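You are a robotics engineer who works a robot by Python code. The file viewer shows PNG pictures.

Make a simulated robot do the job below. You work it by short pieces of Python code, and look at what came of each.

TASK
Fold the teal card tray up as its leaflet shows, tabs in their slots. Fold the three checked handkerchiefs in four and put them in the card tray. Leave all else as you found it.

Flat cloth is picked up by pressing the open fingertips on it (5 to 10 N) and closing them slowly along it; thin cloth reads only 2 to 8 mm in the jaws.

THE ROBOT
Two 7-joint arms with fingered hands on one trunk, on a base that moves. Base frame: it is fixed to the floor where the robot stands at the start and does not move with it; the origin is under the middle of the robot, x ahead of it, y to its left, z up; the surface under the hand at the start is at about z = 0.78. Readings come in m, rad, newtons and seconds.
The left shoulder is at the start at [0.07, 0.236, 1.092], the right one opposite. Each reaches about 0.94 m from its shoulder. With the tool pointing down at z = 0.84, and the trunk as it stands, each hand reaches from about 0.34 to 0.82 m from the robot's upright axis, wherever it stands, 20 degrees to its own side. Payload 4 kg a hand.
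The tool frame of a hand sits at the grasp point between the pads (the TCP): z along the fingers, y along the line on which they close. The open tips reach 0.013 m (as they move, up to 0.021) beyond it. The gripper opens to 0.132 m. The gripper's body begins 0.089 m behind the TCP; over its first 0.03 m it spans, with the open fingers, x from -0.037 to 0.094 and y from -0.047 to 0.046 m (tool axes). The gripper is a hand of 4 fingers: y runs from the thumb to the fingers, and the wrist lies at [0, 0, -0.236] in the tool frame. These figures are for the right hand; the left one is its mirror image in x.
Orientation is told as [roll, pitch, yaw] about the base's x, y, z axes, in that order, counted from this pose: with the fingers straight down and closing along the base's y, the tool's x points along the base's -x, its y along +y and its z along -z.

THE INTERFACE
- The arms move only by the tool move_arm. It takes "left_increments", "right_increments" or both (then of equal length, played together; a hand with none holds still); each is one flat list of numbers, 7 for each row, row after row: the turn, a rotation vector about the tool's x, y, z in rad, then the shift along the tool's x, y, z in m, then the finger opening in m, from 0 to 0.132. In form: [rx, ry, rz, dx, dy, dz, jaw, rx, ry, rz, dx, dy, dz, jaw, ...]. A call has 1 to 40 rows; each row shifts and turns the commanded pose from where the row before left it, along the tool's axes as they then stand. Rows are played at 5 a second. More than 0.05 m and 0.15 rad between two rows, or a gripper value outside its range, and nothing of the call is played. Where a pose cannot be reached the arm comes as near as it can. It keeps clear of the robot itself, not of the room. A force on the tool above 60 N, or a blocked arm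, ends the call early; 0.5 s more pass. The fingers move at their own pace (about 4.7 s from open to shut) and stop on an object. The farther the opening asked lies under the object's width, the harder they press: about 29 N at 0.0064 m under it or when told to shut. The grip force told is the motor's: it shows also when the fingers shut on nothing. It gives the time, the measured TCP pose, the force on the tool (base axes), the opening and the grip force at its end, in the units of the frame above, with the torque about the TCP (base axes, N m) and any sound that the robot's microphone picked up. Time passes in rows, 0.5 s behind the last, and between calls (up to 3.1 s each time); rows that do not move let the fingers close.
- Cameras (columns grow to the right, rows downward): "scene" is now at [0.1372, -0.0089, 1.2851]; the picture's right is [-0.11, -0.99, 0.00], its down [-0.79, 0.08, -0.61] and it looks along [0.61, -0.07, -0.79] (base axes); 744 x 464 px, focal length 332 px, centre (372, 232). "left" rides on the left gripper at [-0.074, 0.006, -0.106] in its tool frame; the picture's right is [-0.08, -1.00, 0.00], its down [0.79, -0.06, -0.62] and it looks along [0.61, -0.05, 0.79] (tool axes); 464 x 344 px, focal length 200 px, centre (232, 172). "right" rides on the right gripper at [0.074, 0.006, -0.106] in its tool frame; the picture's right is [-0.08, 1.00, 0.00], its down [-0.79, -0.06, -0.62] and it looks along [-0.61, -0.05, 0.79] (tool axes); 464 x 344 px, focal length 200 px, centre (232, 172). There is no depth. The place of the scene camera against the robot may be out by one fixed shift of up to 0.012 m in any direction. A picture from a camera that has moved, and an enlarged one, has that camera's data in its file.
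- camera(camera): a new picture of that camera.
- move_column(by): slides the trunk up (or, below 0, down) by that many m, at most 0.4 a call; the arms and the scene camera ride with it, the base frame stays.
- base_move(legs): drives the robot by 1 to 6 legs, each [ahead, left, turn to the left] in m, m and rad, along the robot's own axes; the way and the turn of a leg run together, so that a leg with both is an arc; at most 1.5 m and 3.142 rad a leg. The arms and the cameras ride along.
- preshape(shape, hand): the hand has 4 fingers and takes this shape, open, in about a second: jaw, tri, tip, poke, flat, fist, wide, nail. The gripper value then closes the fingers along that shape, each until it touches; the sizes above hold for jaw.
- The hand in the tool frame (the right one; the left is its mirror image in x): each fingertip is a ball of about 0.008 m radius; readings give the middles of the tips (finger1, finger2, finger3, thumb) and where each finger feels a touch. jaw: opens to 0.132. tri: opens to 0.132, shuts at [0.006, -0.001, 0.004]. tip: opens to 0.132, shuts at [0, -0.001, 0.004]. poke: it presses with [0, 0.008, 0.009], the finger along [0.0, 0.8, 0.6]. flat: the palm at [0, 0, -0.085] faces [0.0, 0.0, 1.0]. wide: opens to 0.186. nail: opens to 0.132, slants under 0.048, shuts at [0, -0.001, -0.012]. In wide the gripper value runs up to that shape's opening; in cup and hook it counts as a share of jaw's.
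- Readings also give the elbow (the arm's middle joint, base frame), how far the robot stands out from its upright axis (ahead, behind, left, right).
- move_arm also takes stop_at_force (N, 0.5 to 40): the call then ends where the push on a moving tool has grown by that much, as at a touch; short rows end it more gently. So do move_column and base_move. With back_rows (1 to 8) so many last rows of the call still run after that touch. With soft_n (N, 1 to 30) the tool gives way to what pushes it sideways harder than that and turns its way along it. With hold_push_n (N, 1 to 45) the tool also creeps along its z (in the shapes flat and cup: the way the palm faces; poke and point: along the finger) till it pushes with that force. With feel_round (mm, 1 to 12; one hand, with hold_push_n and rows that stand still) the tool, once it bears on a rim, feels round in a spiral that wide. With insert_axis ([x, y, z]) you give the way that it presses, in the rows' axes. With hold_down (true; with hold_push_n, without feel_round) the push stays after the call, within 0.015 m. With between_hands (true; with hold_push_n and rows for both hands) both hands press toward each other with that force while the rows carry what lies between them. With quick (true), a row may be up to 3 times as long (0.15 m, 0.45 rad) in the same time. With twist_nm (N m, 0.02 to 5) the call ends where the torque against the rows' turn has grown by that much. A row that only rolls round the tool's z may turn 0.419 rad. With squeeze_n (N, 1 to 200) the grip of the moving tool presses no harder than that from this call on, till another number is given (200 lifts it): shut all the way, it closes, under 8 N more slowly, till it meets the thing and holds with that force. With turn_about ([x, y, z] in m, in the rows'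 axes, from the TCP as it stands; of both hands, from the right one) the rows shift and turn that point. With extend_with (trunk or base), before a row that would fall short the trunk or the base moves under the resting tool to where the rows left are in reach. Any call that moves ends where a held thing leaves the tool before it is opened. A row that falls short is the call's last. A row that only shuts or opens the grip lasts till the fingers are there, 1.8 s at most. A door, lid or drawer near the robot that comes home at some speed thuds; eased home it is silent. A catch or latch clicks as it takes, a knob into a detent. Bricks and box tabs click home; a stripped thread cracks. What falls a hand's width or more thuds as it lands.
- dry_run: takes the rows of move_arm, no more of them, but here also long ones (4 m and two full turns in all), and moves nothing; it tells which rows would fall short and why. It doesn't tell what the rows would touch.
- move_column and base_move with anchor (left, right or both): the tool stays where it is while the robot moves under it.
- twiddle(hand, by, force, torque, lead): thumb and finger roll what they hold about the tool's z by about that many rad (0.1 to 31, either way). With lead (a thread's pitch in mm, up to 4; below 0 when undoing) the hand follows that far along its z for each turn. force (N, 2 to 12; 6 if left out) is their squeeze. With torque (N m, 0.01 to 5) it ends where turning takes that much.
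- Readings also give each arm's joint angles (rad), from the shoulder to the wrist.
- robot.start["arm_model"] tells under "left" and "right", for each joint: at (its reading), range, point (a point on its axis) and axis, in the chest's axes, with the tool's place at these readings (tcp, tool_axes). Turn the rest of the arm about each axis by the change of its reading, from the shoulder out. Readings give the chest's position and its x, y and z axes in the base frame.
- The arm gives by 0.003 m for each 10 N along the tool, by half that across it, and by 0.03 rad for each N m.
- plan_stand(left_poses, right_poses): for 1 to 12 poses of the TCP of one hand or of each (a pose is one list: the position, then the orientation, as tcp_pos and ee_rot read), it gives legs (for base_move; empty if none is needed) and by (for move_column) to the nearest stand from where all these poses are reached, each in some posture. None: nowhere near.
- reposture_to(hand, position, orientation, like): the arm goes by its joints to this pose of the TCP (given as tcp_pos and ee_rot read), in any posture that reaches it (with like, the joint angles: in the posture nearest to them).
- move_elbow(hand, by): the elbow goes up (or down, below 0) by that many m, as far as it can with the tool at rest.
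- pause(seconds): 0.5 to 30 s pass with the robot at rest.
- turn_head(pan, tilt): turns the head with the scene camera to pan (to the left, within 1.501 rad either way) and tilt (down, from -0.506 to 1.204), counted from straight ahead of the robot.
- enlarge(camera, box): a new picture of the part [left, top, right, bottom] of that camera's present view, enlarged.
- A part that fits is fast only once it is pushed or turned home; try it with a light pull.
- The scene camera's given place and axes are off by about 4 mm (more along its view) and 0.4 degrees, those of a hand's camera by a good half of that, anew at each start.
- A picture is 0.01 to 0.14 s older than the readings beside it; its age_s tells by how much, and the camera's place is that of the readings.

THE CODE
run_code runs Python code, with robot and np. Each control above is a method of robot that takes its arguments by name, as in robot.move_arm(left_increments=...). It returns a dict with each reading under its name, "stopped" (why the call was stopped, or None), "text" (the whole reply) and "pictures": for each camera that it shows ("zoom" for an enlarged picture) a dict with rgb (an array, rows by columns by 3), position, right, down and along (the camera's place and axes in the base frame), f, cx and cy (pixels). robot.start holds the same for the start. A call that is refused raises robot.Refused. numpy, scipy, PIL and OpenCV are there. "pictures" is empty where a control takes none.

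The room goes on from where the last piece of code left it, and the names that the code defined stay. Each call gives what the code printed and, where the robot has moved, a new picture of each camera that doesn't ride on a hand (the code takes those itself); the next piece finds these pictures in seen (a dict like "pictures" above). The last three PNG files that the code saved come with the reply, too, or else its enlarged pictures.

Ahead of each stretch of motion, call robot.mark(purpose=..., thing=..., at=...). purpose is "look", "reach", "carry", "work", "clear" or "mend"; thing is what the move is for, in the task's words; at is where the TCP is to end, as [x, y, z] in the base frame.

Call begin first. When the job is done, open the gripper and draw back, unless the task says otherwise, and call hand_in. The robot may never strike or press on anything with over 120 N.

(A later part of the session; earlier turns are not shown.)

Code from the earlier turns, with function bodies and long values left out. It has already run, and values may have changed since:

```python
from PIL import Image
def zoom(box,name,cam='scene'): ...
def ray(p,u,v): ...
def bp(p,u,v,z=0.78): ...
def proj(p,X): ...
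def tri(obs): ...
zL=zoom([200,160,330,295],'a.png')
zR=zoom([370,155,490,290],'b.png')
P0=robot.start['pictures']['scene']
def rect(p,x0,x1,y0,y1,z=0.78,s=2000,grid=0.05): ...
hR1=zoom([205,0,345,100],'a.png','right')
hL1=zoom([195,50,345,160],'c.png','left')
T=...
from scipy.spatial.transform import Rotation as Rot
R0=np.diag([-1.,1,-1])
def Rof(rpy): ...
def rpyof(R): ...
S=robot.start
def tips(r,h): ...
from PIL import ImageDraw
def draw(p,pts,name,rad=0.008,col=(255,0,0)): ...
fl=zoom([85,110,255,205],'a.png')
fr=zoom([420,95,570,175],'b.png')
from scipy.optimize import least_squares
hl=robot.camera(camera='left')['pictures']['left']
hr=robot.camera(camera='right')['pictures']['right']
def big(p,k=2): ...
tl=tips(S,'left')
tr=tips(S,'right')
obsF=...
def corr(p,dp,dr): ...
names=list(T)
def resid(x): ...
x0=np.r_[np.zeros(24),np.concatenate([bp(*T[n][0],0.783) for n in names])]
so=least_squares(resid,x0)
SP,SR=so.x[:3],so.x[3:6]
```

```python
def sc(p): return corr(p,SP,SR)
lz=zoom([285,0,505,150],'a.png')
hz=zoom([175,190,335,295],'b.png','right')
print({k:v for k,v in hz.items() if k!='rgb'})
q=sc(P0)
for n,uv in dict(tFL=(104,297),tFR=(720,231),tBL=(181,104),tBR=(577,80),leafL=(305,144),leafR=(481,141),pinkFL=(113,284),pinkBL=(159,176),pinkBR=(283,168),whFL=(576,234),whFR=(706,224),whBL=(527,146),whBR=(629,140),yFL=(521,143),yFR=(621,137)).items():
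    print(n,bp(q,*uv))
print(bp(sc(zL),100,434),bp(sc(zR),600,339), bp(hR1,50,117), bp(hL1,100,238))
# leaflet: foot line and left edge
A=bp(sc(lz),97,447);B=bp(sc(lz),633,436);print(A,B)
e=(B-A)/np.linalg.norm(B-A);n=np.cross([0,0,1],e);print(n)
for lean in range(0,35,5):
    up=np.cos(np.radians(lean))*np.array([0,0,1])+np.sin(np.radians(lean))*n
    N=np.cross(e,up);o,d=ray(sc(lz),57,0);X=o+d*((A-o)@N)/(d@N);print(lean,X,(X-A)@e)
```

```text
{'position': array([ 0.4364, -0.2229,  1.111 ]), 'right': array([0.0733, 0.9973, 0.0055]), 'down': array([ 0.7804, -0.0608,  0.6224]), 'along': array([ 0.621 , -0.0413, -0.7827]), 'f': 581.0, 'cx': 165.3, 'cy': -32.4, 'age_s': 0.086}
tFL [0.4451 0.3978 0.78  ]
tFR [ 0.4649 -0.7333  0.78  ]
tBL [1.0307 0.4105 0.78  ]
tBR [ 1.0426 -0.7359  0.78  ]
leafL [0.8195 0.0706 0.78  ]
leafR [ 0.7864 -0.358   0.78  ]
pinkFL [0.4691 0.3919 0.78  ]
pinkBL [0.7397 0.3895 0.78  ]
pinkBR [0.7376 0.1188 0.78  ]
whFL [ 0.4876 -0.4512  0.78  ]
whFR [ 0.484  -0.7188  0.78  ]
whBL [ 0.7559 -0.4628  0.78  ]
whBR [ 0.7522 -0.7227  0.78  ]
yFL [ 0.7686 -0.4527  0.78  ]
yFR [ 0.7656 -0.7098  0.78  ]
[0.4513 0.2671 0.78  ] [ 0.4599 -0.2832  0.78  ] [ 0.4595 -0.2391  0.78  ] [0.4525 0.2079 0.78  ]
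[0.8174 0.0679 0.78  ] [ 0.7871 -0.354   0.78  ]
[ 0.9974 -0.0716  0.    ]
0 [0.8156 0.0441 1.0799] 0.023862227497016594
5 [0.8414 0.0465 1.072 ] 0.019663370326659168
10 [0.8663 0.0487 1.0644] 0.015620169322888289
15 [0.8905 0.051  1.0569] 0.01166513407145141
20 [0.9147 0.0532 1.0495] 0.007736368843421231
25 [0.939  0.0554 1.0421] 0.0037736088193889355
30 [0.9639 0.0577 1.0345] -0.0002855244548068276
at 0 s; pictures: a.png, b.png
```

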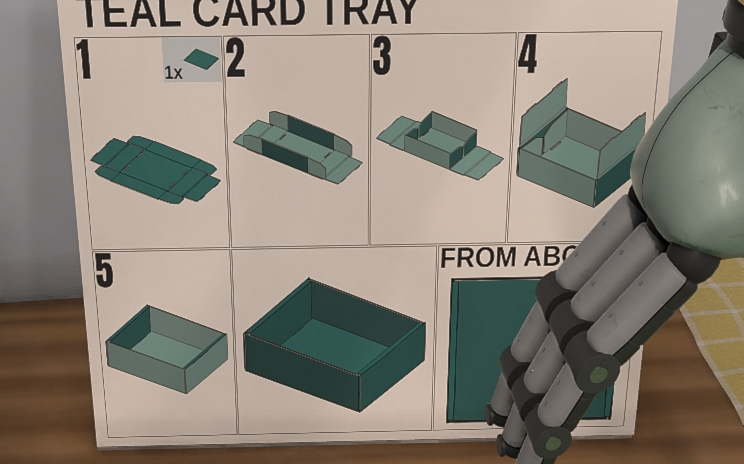

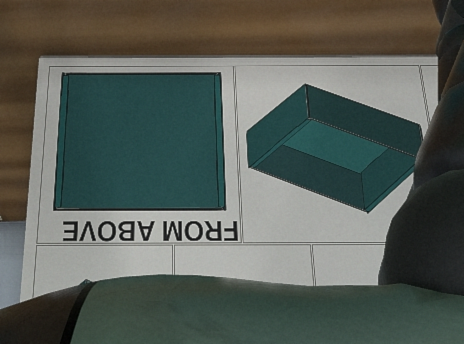

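```python
from scipy.spatial.transform import Slerp, RotationSpline
from scipy.interpolate import PchipInterpolator, CubicSpline
D=np.radians
def ori(yaw,tx=0,ty=0):
    "yaw deg; fingers lean toward base (tx,ty) in deg"
    return Rot.from_rotvec(D([ty,-tx,0])).as_matrix()@Rot.from_euler('z',D(yaw)).as_matrix()@R0
ST=dict(S); JAW={'left':0.132,'right':0.132}
LOG=[]
def upd(r,show=True):
    global ST
    ST.update({k:v for k,v in r.items() if k not in('pictures',)});LOG.append({k:v for k,v in r.items() if k!='pictures'})
    if show:
        s='t=%.1f stop=%s'%(r['time'],r['stopped'])
        for h in('left','right'):
            if h+'_tcp_pos' in r: s+='\n %s p=%s rpy=%s F=%s gap=%.4f gf=%.1f'%(h[0],np.array(r[h+'_tcp_pos']),np.degrees(r[h+'_ee_rot']).round(1),r[h+'_force'],r[h+'_finger_gap'],r[h+'_finger_force'])
        known=('time','left_','right_','trunk','robot x','stands','chest','head')
        for l in r['text'].split('\n'):
            if not l.startswith(known) or 'touch' in l: s+='\n  | '+l
        print(s)
    return r
def pose(h): return np.array(ST[h+'_tcp_pos'],float),Rof(ST[h+'_ee_rot'])
def rows_from(p0,Ra,seq):
    out=[];p,R=np.array(p0),Ra
    for (q,Q,j) in seq:
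        out+=list(Rot.from_matrix(R.T@Q).as_rotvec())+list(R.T@(np.array(q)-p))+[float(np.clip(j,0,0.186))];p,R=np.array(q),Q
    return [float(v) for v in out]
def dense(start,wps,m=400):
    P=np.array([start[0]]+[w[0] for w in wps],float);Rs=[start[1]]+[w[1] for w in wps];J=np.array([start[2]]+[w[2] for w in wps])
    rr=Rot.from_matrix(Rs);ang=np.array([(rr[i].inv()*rr[i+1]).magnitude() for i in range(len(Rs)-1)])
    L=np.maximum(np.maximum(np.linalg.norm(np.diff(P,axis=0),axis=1),ang*0.25),1e-4);t=np.r_[0,np.cumsum(L)]
    tt=np.linspace(0,t[-1],m)
    return PchipInterpolator(t,P)(tt),Slerp(t,rr)(tt),np.interp(tt,t,J)
def plan(start,wps,v=0.035,w=0.12,n=None,jv=0.0058,ease=True):
    P,Rr,J=dense(start,wps)
    c=np.maximum(np.linalg.norm(np.diff(P,axis=0),axis=1)/v,(Rr[:-1].inv()*Rr[1:]).magnitude()/w)
    if jv: c=np.maximum(c,np.abs(np.diff(J))/jv)
    c=np.r_[0,np.cumsum(c+1e-9)];need=int(np.ceil(c[-1]+(2 if ease and c[-1]>2 else 0)))
    n=max(n or 0,need,1)
    wt=np.ones(n)
    if ease and n>=5: wt[0]=wt[-1]=0.35;wt[1]=wt[-2]=0.75
    s=np.cumsum(wt)/wt.sum()*c[-1];idx=np.interp(s,c,np.arange(len(c)));ii=np.arange(len(c))
    sl=Slerp(ii,Rr)
    return [(np.array([np.interp(i,ii,P[:,k]) for k in range(3)]),sl(min(i,ii[-1])).as_matrix(),np.interp(i,ii,J)) for i in idx]
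def build(L=None,R=None,start=None,**kw):
    W={h:w for h,w in(('left',L),('right',R)) if w};st={h:(start or {}).get(h) or (*pose(h),JAW[h]) for h in W}
    n=max(len(plan(st[h],W[h],**kw)) for h in W);kw=dict(kw,n=n)
    return st,{h:plan(st[h],W[h],**kw) for h in W}
def dry(L=None,R=None,start=None,**kw):
    st,sq=build(L,R,start,**kw);n=len(list(sq.values())[0])
    if n>40:
        idx=np.unique(np.linspace(0,n-1,40).round().astype(int));sq={h:[s[i] for i in idx] for h,s in sq.items()}
    r=robot.dry_run(**{h+'_increments':rows_from(st[h][0],st[h][1],sq[h]) for h in sq});print(n,'rows:',r['text']);return r
def go(L=None,R=None,start=None,opts={},show=True,**kw):
    st,sq=build(L,R,start,**kw);rw={h:rows_from(st[h][0],st[h][1],sq[h]) for h in sq};n=len(list(sq.values())[0])
    for a in range(0,n,40):
        r=robot.move_arm(**{h+'_increments':rw[h][7*a:7*(a+40)] for h in rw},**opts)
        upd(r,show and (a+40>=n or r['stopped']))
        if r['stopped']: break
    for h in sq: JAW[h]=sq[h][-1][2]
    return r
# blank frame
C0=np.array([0.5728,-0.0069,0.783]);A0=-2.8
def BF(u,v,w=0,C=None,A=None):
    C=CB if C is None else C;A=AB if A is None else A
    a=D(A);return C+np.array([u*np.cos(a)-v*np.sin(a),u*np.sin(a)+v*np.cos(a),w])
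CB,AB=C0,A0
C1=np.array([0.515,-0.157,0.783]);A1=0.9
Lw=[(BF(0,0.075,0.10),ori(70+A0),0.075),(BF(0,0.05,0.03),ori(90+A0),0.06)]
Rw=[(np.array([0.66,-0.23,0.90]),ori(90,-20,12),0.046)]
dry(Lw+[(BF(0,0.05,0.012),ori(90+A0),0.06),(BF(0,0.05,0.012,C1,A1),ori(90+A1),0.06)],None)
dry(None,Rw+[(BF(0.14,-0.035,0.01,C1,A1),ori(90,-25,12),0.046),(BF(0.05,-0.035,0.05,C1,A1),ori(90,-15,12),0.046),(BF(0.0,-0.1,0.15,C1,A1),ori(90,0,12),0.046),(BF(-0.17,-0.035,0.08,C1,A1),ori(90,40,12),0.046),(BF(-0.14,-0.035,0.0,C1,A1),ori(90,45,12),0.046)])
```

```text
20 rows: every row is in reach
left fingertips at the last pose, as now bent (base frame): [[0.439, -0.085, 0.791], [0.44, -0.108, 0.791], [0.44, -0.131, 0.791], [0.59, -0.106, 0.792]]
36 rows: right hand would fall short: row 11, 12, 13, 14, 15, 16, 30, 31, 32, 33, 34, 35, 36 (row 11: joint 3, 5 at its end (1 is at the shoulder); short by 0.011 m and 0.087 rad; the last pose is in reach with the trunk moved by 0.1 m; with extend_with the robot looks for a place from which the rows are in reach)
right fingertips at the last pose, as now bent (base frame): [[0.327, -0.21, 0.724], [0.326, -0.188, 0.729], [0.324, -0.165, 0.733], [0.431, -0.199, 0.834]]
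at 0 s; pictures: scene
```

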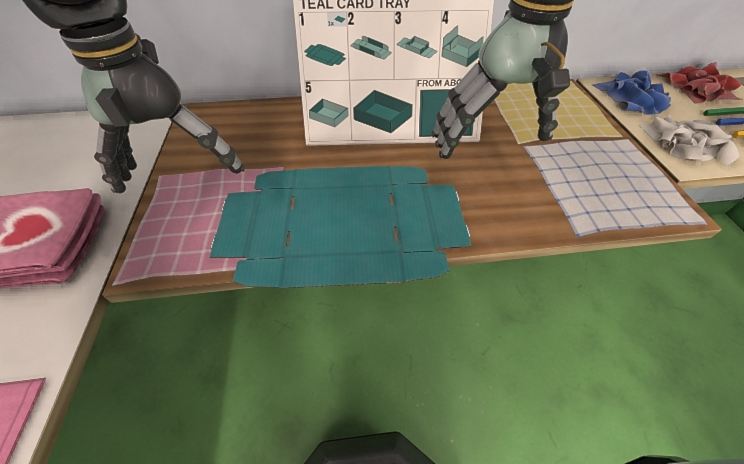

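```python
AM=S['arm_model']
def fk(h,q):
    m=AM[h];R=np.eye(3);t=np.zeros(3);pts=[]
    for a,p,qi,q0 in zip(m['axis'],m['point'],q,m['at']):
        a=np.array(a)/np.linalg.norm(a);p=np.array(p);pts.append(R@p+t)
        Ri=Rot.from_rotvec(a*(qi-q0)).as_matrix();t=t+R@(p-Ri@p);R=R@Ri
    return R@np.array(m['tcp'])+t,R@np.array(m['tool_axes']).T,pts
def ik(h,p,R,chest,q0=None,marg=0.03):
    rg=np.array(AM[h]['range']);q0=np.array(AM[h]['at'] if q0 is None else q0)
    lo,hi=rg[:,0]+marg,rg[:,1]-marg;q0=np.clip(q0,lo+1e-3,hi-1e-3)
    def f(q):
        a,B,_=fk(h,q);return np.r_[(a+chest-p)*10,Rot.from_matrix(B@R.T).as_rotvec()*2,(q-q0)*0.003]
    s=least_squares(f,q0,bounds=(lo,hi),max_nfev=60);return s.x,np.linalg.norm(s.fun[:6])
CH=np.array([0.0037,0,1.0914])
tests={'Rback25':('right',BF(0.14,-0.035,0.01,C1,A1),ori(90,-25,12)),
'Rback15':('right',BF(0.14,-0.035,0.01,C1,A1),ori(90,-15,12)),
'Rfront45':('right',BF(-0.13,-0.035,0.0,C1,A1),ori(90,45,12)),
'Rfront30':('right',BF(-0.13,-0.035,0.0,C1,A1),ori(90,30,12)),
'Rend':('right',BF(0,-0.23,0.01,C1,A1),ori(0,0,25)),
'RendF':('right',BF(-0.08,-0.2,0.0,C1,A1),ori(90,45,10)),
'Rin':('right',BF(0,-0.09,0.02,C1,A1),ori(0,0,-10)),
'Lhold':('left',BF(0,0.05,0.012,C1,A1),ori(90)),
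'Lend':('left',BF(0,0.23,0.01,C1,A1),ori(180,0,-25)),
'LendF':('left',BF(-0.08,0.2,0.0,C1,A1),ori(90,45,-10)),
'Lin':('left',BF(0,0.09,0.02,C1,A1),ori(180,0,10))}
for dx,dz in[(0,0),(0,0.05),(0,0.1),(0,0.15),(0,0.2),(0.05,0.1)]:
    o=[]
    for n,(h,p,R) in tests.items():
        q0=np.array(AM[h]['at']);q0[6]+= (1 if h=='left' else -1)*(rpyof(R)[2]%(2*np.pi) if h=='left' else rpyof(R)[2])
        q,e=ik(h,p,R,CH+[dx,0,dz],q0);o.append('%s:%.2f'%(n,e))
    print(dx,dz,' '.join(o))
```

```text
0 0 Rback25:0.33 Rback15:0.03 Rfront45:0.72 Rfront30:0.44 Rend:0.00 RendF:0.00 Rin:0.00 Lhold:0.00 Lend:0.00 LendF:0.00 Lin:0.00
0 0.05 Rback25:0.32 Rback15:0.02 Rfront45:0.36 Rfront30:0.24 Rend:0.00 RendF:0.00 Rin:0.00 Lhold:0.00 Lend:0.00 LendF:0.00 Lin:0.00
0 0.1 Rback25:0.33 Rback15:0.04 Rfront45:0.00 Rfront30:0.00 Rend:0.00 RendF:0.00 Rin:0.00 Lhold:0.00 Lend:0.00 LendF:0.00 Lin:0.00
0 0.15 Rback25:0.37 Rback15:0.07 Rfront45:0.00 Rfront30:0.00 Rend:0.00 RendF:0.00 Rin:0.00 Lhold:0.00 Lend:0.00 LendF:0.00 Lin:0.00
0 0.2 Rback25:0.43 Rback15:0.14 Rfront45:0.00 Rfront30:0.00 Rend:0.00 RendF:0.00 Rin:0.00 Lhold:0.00 Lend:0.00 LendF:0.00 Lin:0.00
0.05 0.1 Rback25:0.09 Rback15:0.00 Rfront45:0.14 Rfront30:0.24 Rend:0.00 RendF:0.00 Rin:0.00 Lhold:0.00 Lend:0.00 LendF:0.00 Lin:0.00
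at 0 s; pictures: none, as the robot has not moved
```

```python
def reach(h,p,R,chest,q0=None):
    if q0 is None:
        q0=np.array(AM[h]['at']);y=rpyof(R)[2]
        q0[6]+= ((y+0.9)%(2*np.pi)-0.9) if h=='left' else -((y+2.0)%(2*np.pi)-2.0)
    return ik(h,p,R,chest,q0)
for dz in(0,0.1):
  for ty in(-10,0,12,25):
    print(dz,ty,[ (tx,round(reach('right',BF(0.135,-0.035,0.0,C1,A1),ori(90,tx,ty),CH+[0,0,dz])[1],2)) for tx in(-10,-15,-20,-25,-30,-35)])
print(reach('right',BF(0.135,-0.035,0.0,C1,A1),ori(90,-15,12),CH+[0,0,0.1]))
for k in('Rfront45','Rend','RendF','Rin','Lhold','Lend','LendF','Lin'): print(k,reach(*tests[k],CH+[0,0,0.1]))
```

```text
0 -10 [(-10, np.float64(0.0)), (-15, np.float64(0.14)), (-20, np.float64(0.28)), (-25, np.float64(0.43)), (-30, np.float64(0.58)), (-35, np.float64(0.73))]
0 0 [(-10, np.float64(0.0)), (-15, np.float64(0.07)), (-20, np.float64(0.22)), (-25, np.float64(0.37)), (-30, np.float64(0.51)), (-35, np.float64(0.66))]
0 12 [(-10, np.float64(0.0)), (-15, np.float64(0.0)), (-20, np.float64(0.15)), (-25, np.float64(0.3)), (-30, np.float64(0.45)), (-35, np.float64(0.59))]
0 25 [(-10, np.float64(0.0)), (-15, np.float64(0.0)), (-20, np.float64(0.07)), (-25, np.float64(0.22)), (-30, np.float64(0.36)), (-35, np.float64(0.5))]
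0.1 -10 [(-10, np.float64(0.02)), (-15, np.float64(0.16)), (-20, np.float64(0.3)), (-25, np.float64(0.45)), (-30, np.float64(0.6)), (-35, np.float64(0.74))]
0.1 0 [(-10, np.float64(0.0)), (-15, np.float64(0.09)), (-20, np.float64(0.23)), (-25, np.float64(0.38)), (-30, np.float64(0.53)), (-35, np.float64(0.68))]
0.1 12 [(-10, np.float64(0.0)), (-15, np.float64(0.02)), (-20, np.float64(0.16)), (-25, np.float64(0.31)), (-30, np.float64(0.46)), (-35, np.float64(0.6))]
0.1 25 [(-10, np.float64(0.0)), (-15, np.float64(0.0)), (-20, np.float64(0.09)), (-25, np.float64(0.24)), (-30, np.float64(0.38)), (-35, np.float64(0.52))]
(array([ 1.5417,  0.0587, -2.5356,  0.5045, -1.0425,  1.1112, -0.9281]), np.float64(0.016454521983114746))
Rfront45 (array([ 1.0928,  1.0847, -2.4416,  2.4697,  1.0532, -0.9378, -2.1323]), np.float64(0.00011443246551632688))
Rend (array([ 1.923 ,  1.0228, -2.5206,  1.5076, -0.705 ,  0.6016,  0.5633]), np.float64(9.013857327239147e-06))
RendF (array([ 1.6722,  1.6722, -2.5356,  2.2687,  0.0731, -0.4756, -1.6333]), np.float64(3.4299477218672075e-05))
Rin (array([ 1.9447,  0.4476, -2.4259,  1.7854, -1.0084,  0.1433,  1.2345]), np.float64(4.605027389481695e-06))
Lhold (array([ 1.756 , -0.2469, -2.1758,  1.2544, -0.9926,  0.3664, -0.0169]), np.float64(6.215007817231132e-06))
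Lend (array([ 1.7438,  0.5833, -2.2102,  1.7955, -0.6042,  0.1912,  1.2182]), np.float64(5.86644642691923e-06))
LendF (array([ 1.6284, -0.0987, -2.3768,  2.2266, -1.4361, -1.1066,  1.0114]), np.float64(5.626998470092175e-05))
Lin (array([ 1.7998, -0.3162, -2.2493,  1.2279, -1.1033,  0.4459,  1.5362]), np.float64(7.834972554647601e-06))
at 0 s; pictures: none, as the robot has not moved
```

```python
robot.mark(purpose='reach',thing='teal card tray',at=[float(v) for v in BF(0,0.05,0.012)])
r=upd(robot.move_column(by=0.1,anchor='both'));print(r['chest position'])
Lw=[(BF(0,0.085,0.10),ori(65+A0),0.078),(BF(0,0.05,0.028),ori(90+A0),0.06)]
Rw=[(np.array([0.63,-0.27,0.90]),ori(90,-8,12),0.05)]
dry(Lw,Rw)
r=go(Lw,Rw);print(r['text']);print(r['pictures'].keys())
```

```text
t=2.2 stop=None
 l p=[0.5211 0.2066 0.977 ] rpy=[ 0.1 -0.1  0. ] F=[-0.1, -0.1, 0.1] gap=0.1319 gf=0.1
 r p=[ 0.5115 -0.2278  1.0038] rpy=[ 0.2 -0.3  0.2] F=[-0.3, 0.3, 0.1] gap=0.1319 gf=0.0
[0.0045, -0.0002, 1.1908]
17 rows: every row is in reach
left fingertips at the last pose, as now bent (base frame): [[0.502, 0.069, 0.808], [0.501, 0.046, 0.808], [0.499, 0.023, 0.808], [0.65, 0.039, 0.809]]
right fingertips at the last pose, as now bent (base frame): [[0.555, -0.292, 0.903], [0.555, -0.27, 0.907], [0.555, -0.247, 0.912], [0.703, -0.268, 0.888]]
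t=6.8 stop=None
 l p=[0.5749 0.0423 0.8133] rpy=[-0.3  0.1 87.1] F=[-0.1, -0.2, 0.1] gap=0.0598 gf=0.1
 r p=[ 0.6284 -0.2696  0.9021] rpy=[  8.2 -12.2  89.3] F=[0.0, 0.2, -0.3] gap=0.0500 gf=0.0
  | left joints allow a turn about the tool's z of: [2.967, -3.491]
  | right joints allow a turn about the tool's z of: [4.014, -2.269]
time: 6.8
left_tcp_pos: [0.5749, 0.0423, 0.8133]
left_ee_rot: [-0.005, 0.002, 1.52]
left_force: [-0.1, -0.2, 0.1]
left_torque: [0.03, -0.01, 0.0]
left_finger_gap: 0.0598
left_finger_force: 0.1
left_shape: jaw
left_fingertips: [[-0.0231, 0.038, 0.005], [-0.0004, 0.0385, 0.0053], [0.0239, 0.0376, 0.0059], [-0.0003, -0.0385, 0.0036]]
left_joint angles: [1.716, 0.162, -2.026, 1.382, -1.166, 0.211, -0.389]
left_elbow: [0.4159, 0.2639, 1.2279]
right_tcp_pos: [0.6284, -0.2696, 0.9021]
right_ee_rot: [0.143, -0.213, 1.559]
right_force: [0.0, 0.2, -0.3]
right_torque: [0.0, -0.01, 0.0]
right_finger_gap: 0.05
right_finger_force: 0.0
right_shape: jaw
right_fingertips: [[0.0228, 0.0331, 0.0046], [-0.0001, 0.0327, 0.0045], [-0.0229, 0.0328, 0.0047], [-0.0005, -0.0342, 0.0031]]
right_joint angles: [1.915, 0.485, -2.293, 1.124, -1.169, 0.761, -0.937]
right_elbow: [0.377, -0.377, 1.2789]
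left joints allow a turn about the tool's z of: [2.967, -3.491]
right joints allow a turn about the tool's z of: [4.014, -2.269]
trunk travel left (down, up): [-0.671, 0.269]
robot x, y, heading: [0.0006, 0.001, 0.0]
stands out: [0.72, 0.29, 0.34, 0.46]
chest position: [0.0052, -0.001, 1.1915]
chest axes: [[1.0, 0.0, -0.0044], [0.0, 1.0, 0.0009], [0.0044, -0.0009, 1.0]]
head pan, tilt: [-0.106, 0.908]
dict_keys([])
at 7 s; pictures: scene
```

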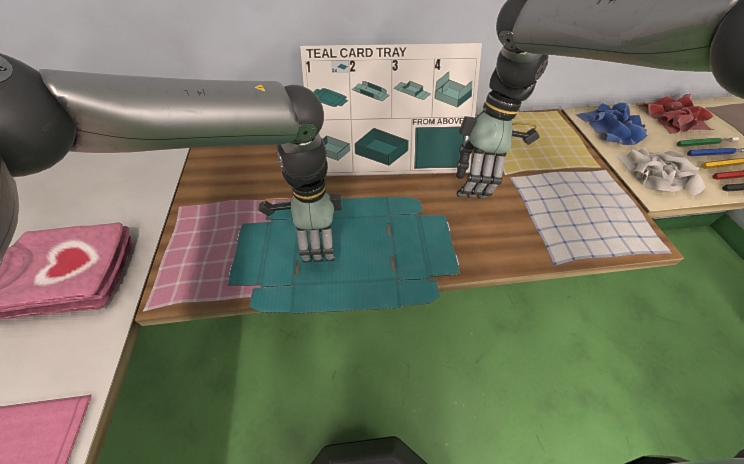

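```python
def cam(c,name=None,k=2):
    p=big(robot.camera(camera=c)['pictures'][c],k)
    if c=='scene': p=sc(p)
    if name: Image.fromarray(p['rgb']).save(name)
    return p
def zs(box,name): return sc(zoom(box,name))
pl=cam('left','a.png');pr=cam('right','b.png');z=zs([240,110,540,320],'c.png')
```

```text
at 7 s; pictures: a.png, b.png, c.png
```

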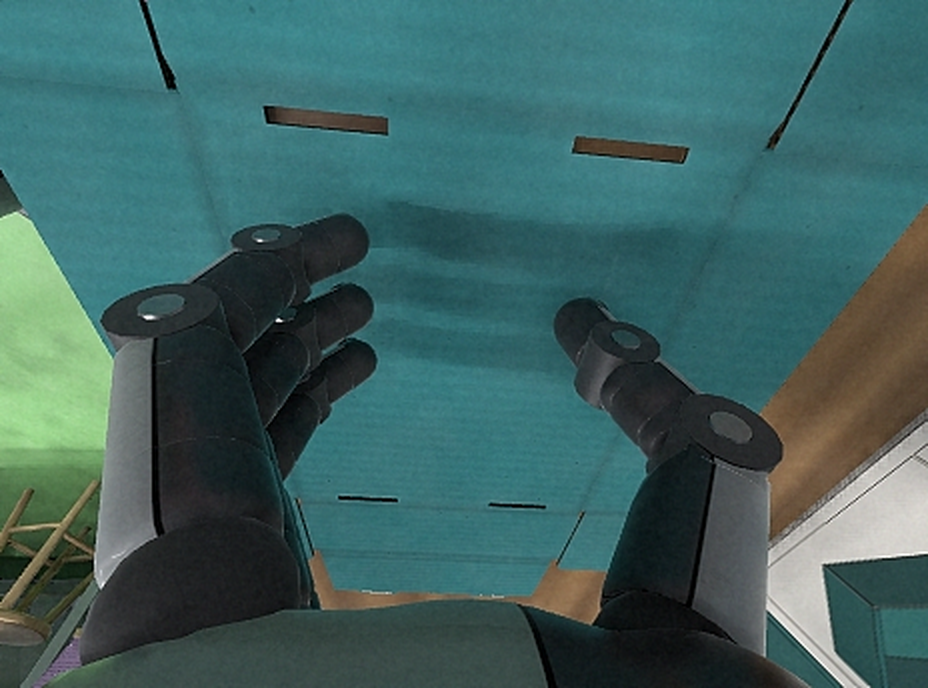

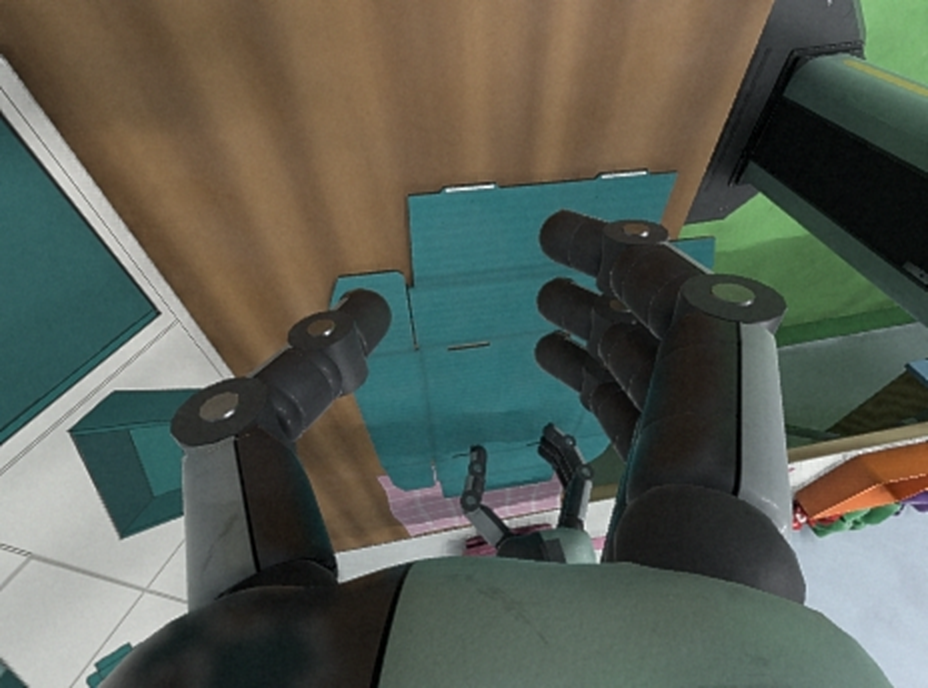

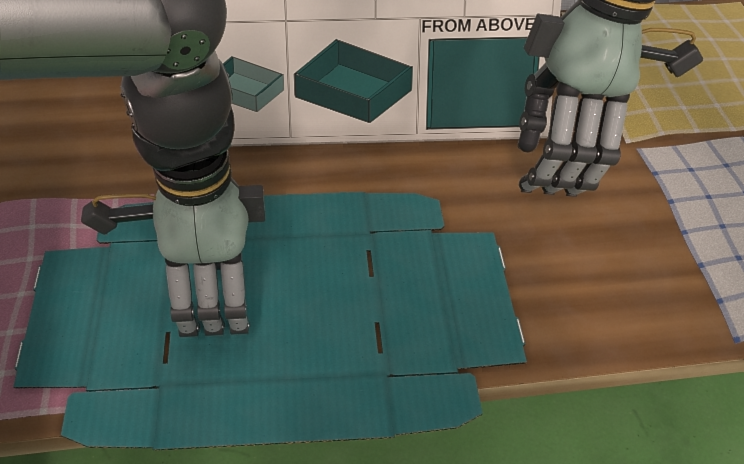

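```python
def intool(p,h,u,v,x):
    t,R=pose(h);o,d=ray(p,u,v);o=R.T@(o-t);d=R.T@d;return o+d*(x-o[0])/d[0]
print('R finger PIP',intool(pr,'right',732,295,0.033),'DIP',intool(pr,'right',637,231,0.032),'tip',intool(pr,'right',568,236,0.023))
print('R thumb PIP',intool(pr,'right',219,406,0.011),'DIP',intool(pr,'right',321,327,0.010),'tip',intool(pr,'right',363,315,0.0))
print('L finger PIP',intool(pl,'left',161,307,-0.033),'DIP',intool(pl,'left',265,236,-0.032),'tip',intool(pl,'left',342,240,-0.023))
for n,uv in dict(baseFL=(172,88),baseBL=(770,148),s1=(267,115),s2=(686,155)).items(): print(n,bp(pl,*uv,0.783))
z=zoom([215,190,305,290],'a.png','right')
z=zoom([150,70,350,150],'b.png','right')
```

```text
R finger PIP [ 0.033   0.0508 -0.0454] DIP [ 0.032   0.0451 -0.0132] tip [0.023  0.0333 0.0069]
R thumb PIP [ 0.011  -0.0543 -0.0441] DIP [ 0.01   -0.0397 -0.0136] tip [ 0.     -0.034   0.0066]
L finger PIP [-0.033   0.0521 -0.0504] DIP [-0.032   0.0479 -0.0185] tip [-0.023   0.0364  0.0021]
baseFL [0.4901 0.0996 0.783 ]
baseBL [0.6695 0.0884 0.783 ]
s1 [0.5153 0.0935 0.783 ]
s2 [0.644  0.0858 0.783 ]
at 7 s; pictures: a.png, b.png
```

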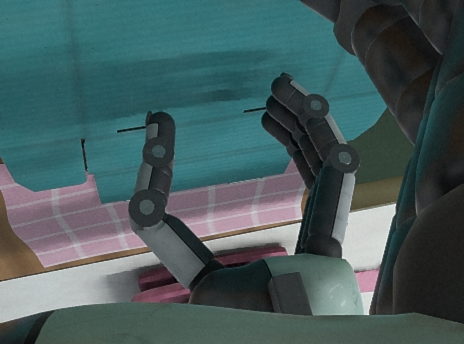

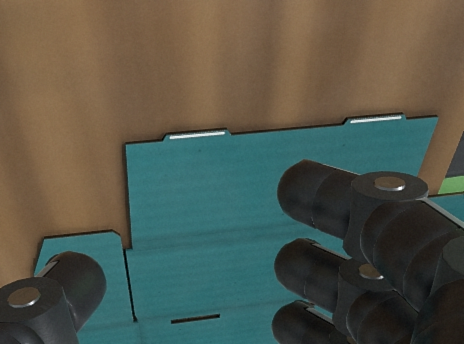

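```python
def loc(h,d,rv=(0,0,0),n=1,j=None):
    "n equal rows for a base-frame shift d (no turn) from the commanded pose"
    R=pose(h)[1];j=JAW[h] if j is None else j;JAW[h]=j
    return [float(v) for v in (list(np.array(rv)/n)+list(R.T@np.array(d,float)/n)+[j])*n]
r=upd(robot.move_arm(left_increments=loc('left',[-0.002,0,-0.010],n=2)+loc('left',[0,0,0],n=4),hold_push_n=8));print(r['text'])
```

```text
t=8.1 stop=None
 l p=[0.5728 0.0423 0.799 ] rpy=[ 0.1  0.1 87.1] F=[0.6, 0.3, 8.6] gap=0.0596 gf=0.1
 r p=[ 0.6287 -0.2697  0.9017] rpy=[  8.2 -12.2  89.3] F=[-0.5, 0.1, -0.1] gap=0.0500 gf=0.1
  | left_touch: [[-0.0241, 0.0378, 0.0148], [-0.0003, 0.0376, 0.0137], [0.023, 0.0376, 0.0145], -]
  | left joints allow a turn about the tool's z of: [2.967, -3.491]
time: 8.1
left_tcp_pos: [0.5728, 0.0423, 0.799]
left_ee_rot: [0.002, 0.002, 1.52]
left_force: [0.6, 0.3, 8.6]
left_mean force: [0.17, 0.61, 9.16]
left_torque: [0.05, 0.24, -0.02]
left_finger_gap: 0.0596
left_finger_force: 0.1
left_shape: jaw
left_fingertips: [[-0.0231, 0.038, 0.005], [-0.0004, 0.0385, 0.0053], [0.0239, 0.0376, 0.0059], [0.0004, -0.04, 0.0038]]
left_touch: [[-0.0241, 0.0378, 0.0148], [-0.0003, 0.0376, 0.0137], [0.023, 0.0376, 0.0145], -]
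left_joint angles: [1.689, 0.155, -2.035, 1.365, -1.154, 0.202, -0.396]
left_elbow: [0.4171, 0.2621, 1.219]
right_tcp_pos: [0.6287, -0.2697, 0.9017]
right_ee_rot: [0.143, -0.213, 1.559]
right_force: [-0.5, 0.1, -0.1]
right_mean force: [-0.26, 0.21, -0.01]
right_torque: [0.01, -0.1, -0.03]
right_finger_gap: 0.05
right_finger_force: 0.1
right_shape: jaw
right_fingertips: [[0.0228, 0.0331, 0.0046], [-0.0001, 0.0327, 0.0045], [-0.0229, 0.0328, 0.0047], [-0.0005, -0.0342, 0.0031]]
right_joint angles: [1.913, 0.483, -2.295, 1.119, -1.169, 0.763, -0.939]
right_elbow: [0.377, -0.3761, 1.2789]
left joints allow a turn about the tool's z of: [2.967, -3.491]
trunk travel left (down, up): [-0.671, 0.269]
robot x, y, heading: [0.0006, 0.001, 0.0]
stands out: [0.72, 0.29, 0.34, 0.46]
chest position: [0.0049, -0.0011, 1.1915]
chest axes: [[1.0, 0.0, -0.0041], [0.0, 1.0, 0.0009], [0.0041, -0.0009, 1.0]]
head pan, tilt: [-0.106, 0.908]
at 8 s; pictures: scene
```

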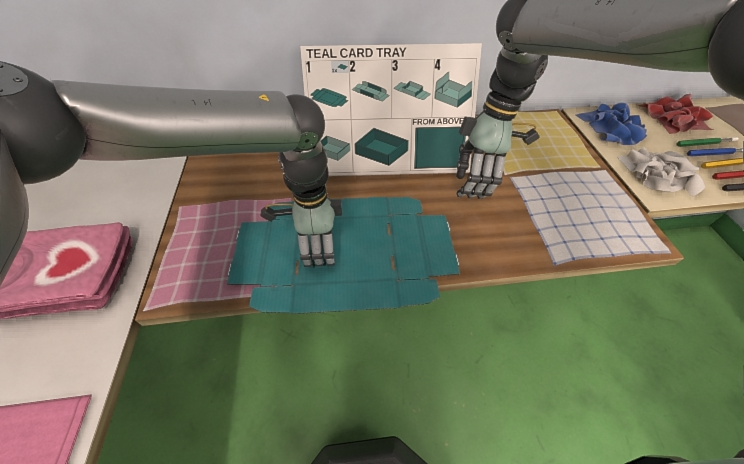

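```python
p,R=pose('left');pT=BF(0,0.05,0,C1,A1);pT[2]=p[2]
robot.mark(purpose='carry',thing='teal card tray',at=[float(v) for v in pT])
r=go(L=[(p+(pT-p)*0.33,ori(90+A0+1.2,-1.3),0.06)],v=0.010,opts=dict(hold_push_n=8))
z=zs([130,170,500,330],'a.png')
```

```text
t=10.3 stop=None
 l p=[ 0.5551 -0.006   0.7987] rpy=[ 0.7 -0.3 88.7] F=[0.7, 2.7, 6.8] gap=0.0610 gf=0.0
 r p=[ 0.6284 -0.2697  0.9024] rpy=[  8.2 -12.2  89.3] F=[-0.4, 0.6, 0.2] gap=0.0500 gf=0.0
  | left_touch: [-, [0.0025, 0.0402, 0.0142], [0.0255, 0.0388, 0.0151], [0.002, -0.0446, 0.0139]]
  | left joints allow a turn about the tool's z of: [2.967, -3.491]
at 10 s; pictures: scene, a.png
```

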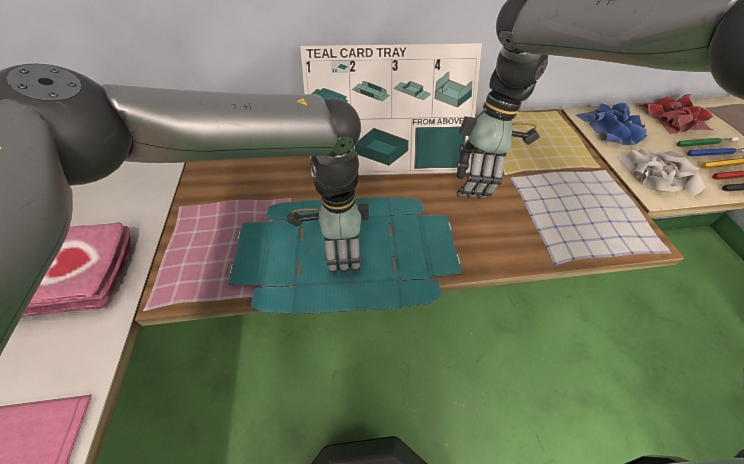

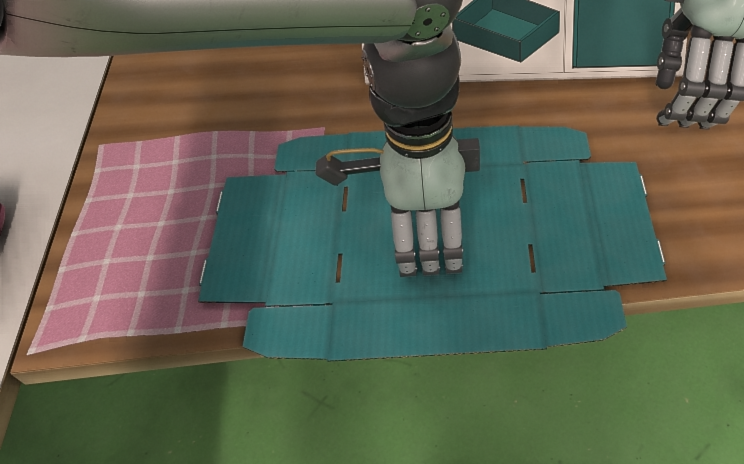

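```python
pl=cam('left');
z=zs([235,190,465,320],'a.png')
Image.fromarray(rect(z,0.40,0.76,-0.28,0.30,z=0.783,s=2000)).save('a.png')
FT=np.array([0,0.033,0.005])   # middle fingertip at gap .05
def tcp_for(tip,R,off): return np.array(tip)-R@np.array(off)
def wall_pt(side,phi,r,v,off=0.0105):
    "ball centre outside of a long wall; side -1 front, +1 back"
    a=D(phi);return BF(side*(0.087+r*np.cos(a)+off*np.sin(a)),v,r*np.sin(a)-off*np.cos(a)-0.0015)
Rf=ori(90+AB,35,4)
pre=tcp_for(wall_pt(-1,0,0.082,-0.065,0.014),Rf,FT)
Rw=[(np.array([0.50,-0.20,0.90]),ori(90+AB,20,8),0.05),(pre+[0,-0.005,0.045],Rf,0.05),(pre,Rf,0.05)]
print(pre)
arc=[(tcp_for(wall_pt(-1,ph,0.046,-0.065),ori(90+AB,35-ph/6,4+ph/15),FT),ori(90+AB,35-ph/6,4+ph/15),0.05) for ph in range(0,121,10)]
pL=BF(0.025,0.042,0);pL[2]=0.803
Lw=[(pose('left')[0]+[0.003,0.003,0.006],ori(90+AB,-1),0.06),(pL,ori(90+AB,-1),0.06)]
dry(Lw,Rw+arc)
```

```text
[ 0.425  -0.0662  0.7904]
17 rows: every row is in reach
left fingertips at the last pose, as now bent (base frame): [[0.562, 0.058, 0.795], [0.559, 0.035, 0.794], [0.558, 0.012, 0.795], [0.638, 0.031, 0.795]]
right fingertips at the last pose, as now bent (base frame): [[0.498, -0.091, 0.82], [0.498, -0.069, 0.825], [0.499, -0.046, 0.83], [0.562, -0.074, 0.844]]
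at 10 s; pictures: scene, a.png
```

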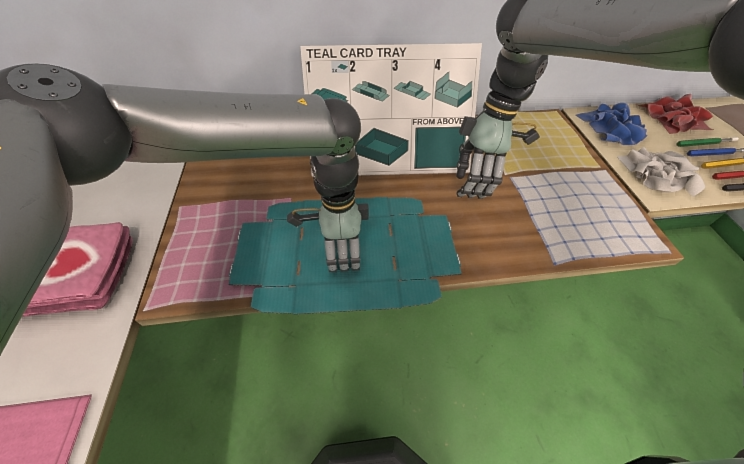

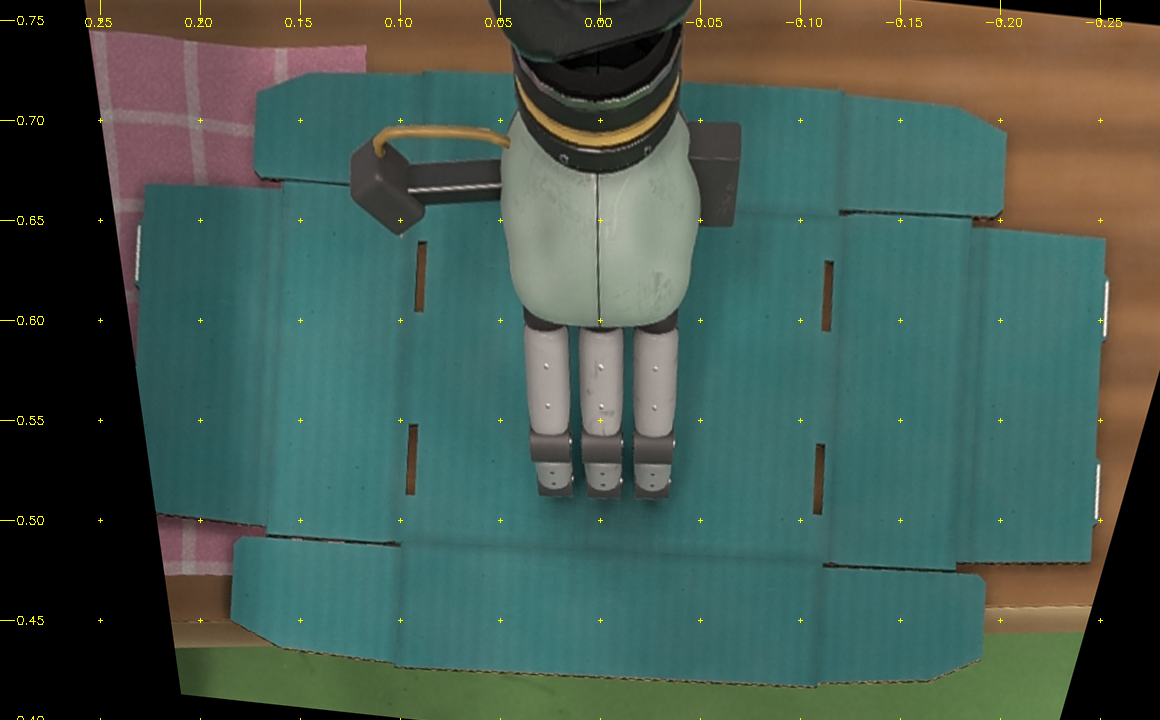

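```python
CB=np.array([0.571,-0.010,0.783]);AB=-2.7
pre=tcp_for(wall_pt(-1,0,0.082,-0.065,0.014),Rf,FT)
Rw=[(np.array([0.50,-0.20,0.90]),ori(90+AB,20,8),0.05),(pre+[0,-0.005,0.045],Rf,0.05),(pre,Rf,0.05)]
pL=BF(0.025,0.045,0);pL[2]=0.803
Lw=[(pose('left')[0]+[0.003,0.003,0.006],ori(90+AB,-1),0.06),(pL,ori(90+AB,-1),0.06)]
robot.mark(purpose='reach',thing='front wall of the teal card tray',at=[float(v) for v in pre])
r=go(Lw,Rw,v=0.03)
r=upd(robot.move_arm(left_increments=loc('left',[0,0,-0.004],n=1)+loc('left',[0,0,0],n=4),hold_push_n=15,hold_down=True))
pr=cam('right','b.png');z=zs([270,150,470,350],'a.png')
```

```text
t=13.6 stop=None
 l p=[0.5969 0.0327 0.8   ] rpy=[ 1.   0.2 87.1] F=[-0.7, -1.1, 2.1] gap=0.0594 gf=0.1
 r p=[ 0.4247 -0.0695  0.7886] rpy=[-35.2  -5.   88.8] F=[-1.0, 0.0, 0.1] gap=0.0500 gf=0.1
  | left_touch: [-, -, -, [-0.0019, -0.0438, 0.0141]]
  | left joints allow a turn about the tool's z of: [2.793, -3.665]
  | right joints allow a turn about the tool's z of: [2.269, -3.84]
t=15.0 stop=None
 l p=[0.5973 0.0326 0.799 ] rpy=[ 0.4  0.2 87.3] F=[-1.9, 0.8, 14.9] gap=0.0594 gf=0.0
 r p=[ 0.424  -0.0693  0.7884] rpy=[-35.2  -5.   88.8] F=[-0.5, 0.1, 0.3] gap=0.0500 gf=0.0
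  | left_touch: [-, -, -, [-0.0008, -0.0433, 0.0144]]
  | left joints allow a turn about the tool's z of: [2.793, -3.665]
at 15 s; pictures: scene, b.png, a.png
```

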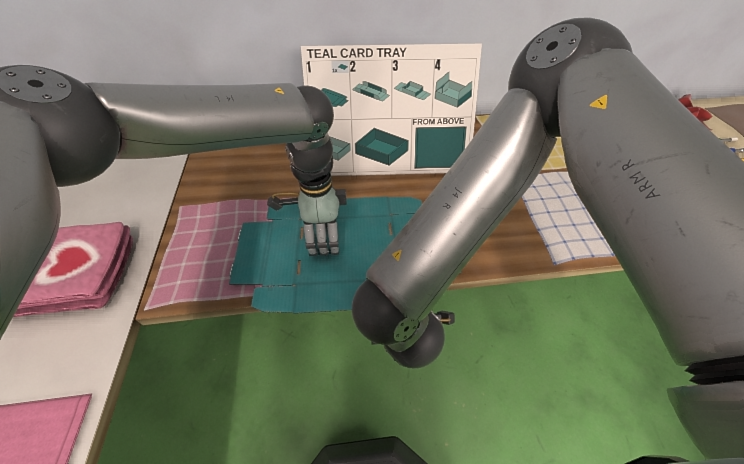

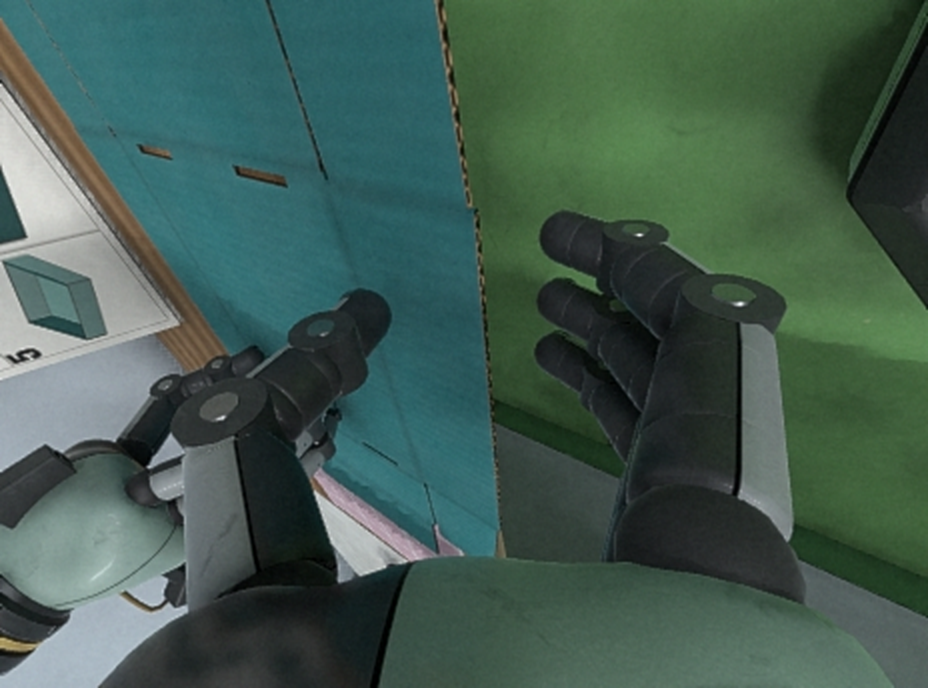

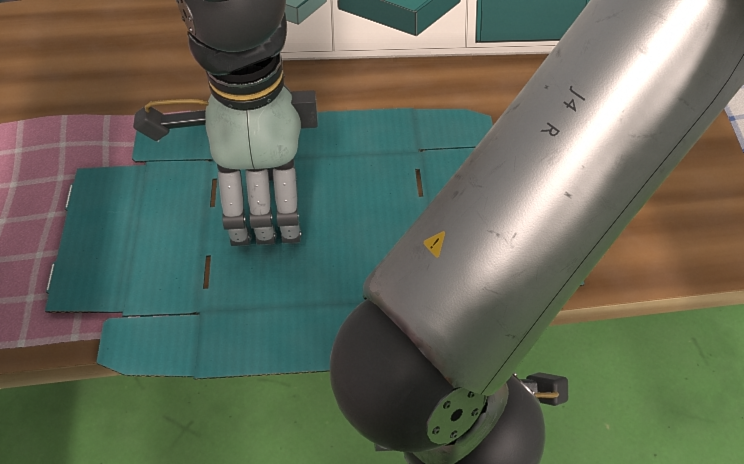

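```python
print(bp(pr,474,210,0.783),bp(pr,325,177,0.783),BF(-0.087,-0.106),BF(-0.149,-0.106))
def cpose(h):
    "commanded pose, estimated from the measured one and the arm's give"
    p,R=pose(h);F=np.array(ST.get(h+'_force'));Tq=np.array(ST[h+'_torque'])
    if np.linalg.norm(F)<2: return p,R
    f=R.T@F;return p-R@(f*[0.00015,0.00015,0.0003]),Rot.from_rotvec(-0.03*Tq).as_matrix()@R
CMD={}
def farc(ph,r=0.046,v=-0.065,off=0.0105):
    Q=ori(90+AB,35-ph/6,4+ph/15);return (tcp_for(wall_pt(-1,ph,r,v,off),Q,FT),Q,0.05)
robot.mark(purpose='work',thing='front wall of the teal card tray',at=[float(v) for v in farc(100)[0]])
w=[farc(0,0.05,off=0.014),farc(5),farc(15),farc(25)]
r=go(R=w,v=0.010,ease=False);print(r['right_torque'])
if np.linalg.norm(r['right_force'])<12 and not r['stopped']:
    w2=[farc(p) for p in range(35,101,13)]
    r=go(R=w2,start={'right':w[-1]},v=0.008,ease=False);CMD['right']=w2[-1]
pr=cam('right','b.png');pl=cam('left','a.png')
```

```text
[ 0.4184 -0.1048  0.783 ] [ 0.4783 -0.1088  0.783 ] [ 0.4791 -0.1118  0.783 ] [ 0.4172 -0.1089  0.783 ]
t=16.7 stop=None
 l p=[0.5971 0.0322 0.7997] rpy=[ 0.9  0.3 87.4] F=[-2.1, 0.0, 16.3] gap=0.0601 gf=0.1
 r p=[ 0.4605 -0.0718  0.8112] rpy=[-30.8  -6.7  89.4] F=[-0.8, -0.4, -3.9] gap=0.0507 gf=0.1
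  | left_touch: [[-0.0247, 0.0381, 0.0144], [-0.0009, 0.0386, 0.0146], [0.0218, 0.0387, 0.0139], [-0.0017, -0.0436, 0.0142]]
  | right_touch: [-, [-0.0011, 0.0365, -0.0109], [-0.0234, 0.0384, -0.008], -]
  | right joints allow a turn about the tool's z of: [2.793, -3.491]
[-0.16, -0.2, -0.01]
t=18.8 stop=None
 l p=[0.5978 0.0322 0.7989] rpy=[ 0.9  0.2 87.4] F=[1.3, -0.8, 11.9] gap=0.0519 gf=4.9
 r p=[ 0.5071 -0.0757  0.843 ] rpy=[-17.7 -11.4  89.3] F=[-4.2, -2.0, -3.3] gap=0.0499 gf=0.0
  | left_touch: [[-0.0235, 0.0338, 0.0135], [-0.001, 0.0326, 0.014], [0.0229, 0.0329, 0.0141], [-0.0009, -0.0381, 0.0132]]
  | right_touch: [-, [0.0003, 0.0257, 0.006], [-0.0224, 0.0268, 0.0064], -]
  | right joints allow a turn about the tool's z of: [3.142, -3.142]
at 19 s; pictures: scene, b.png, a.png
```

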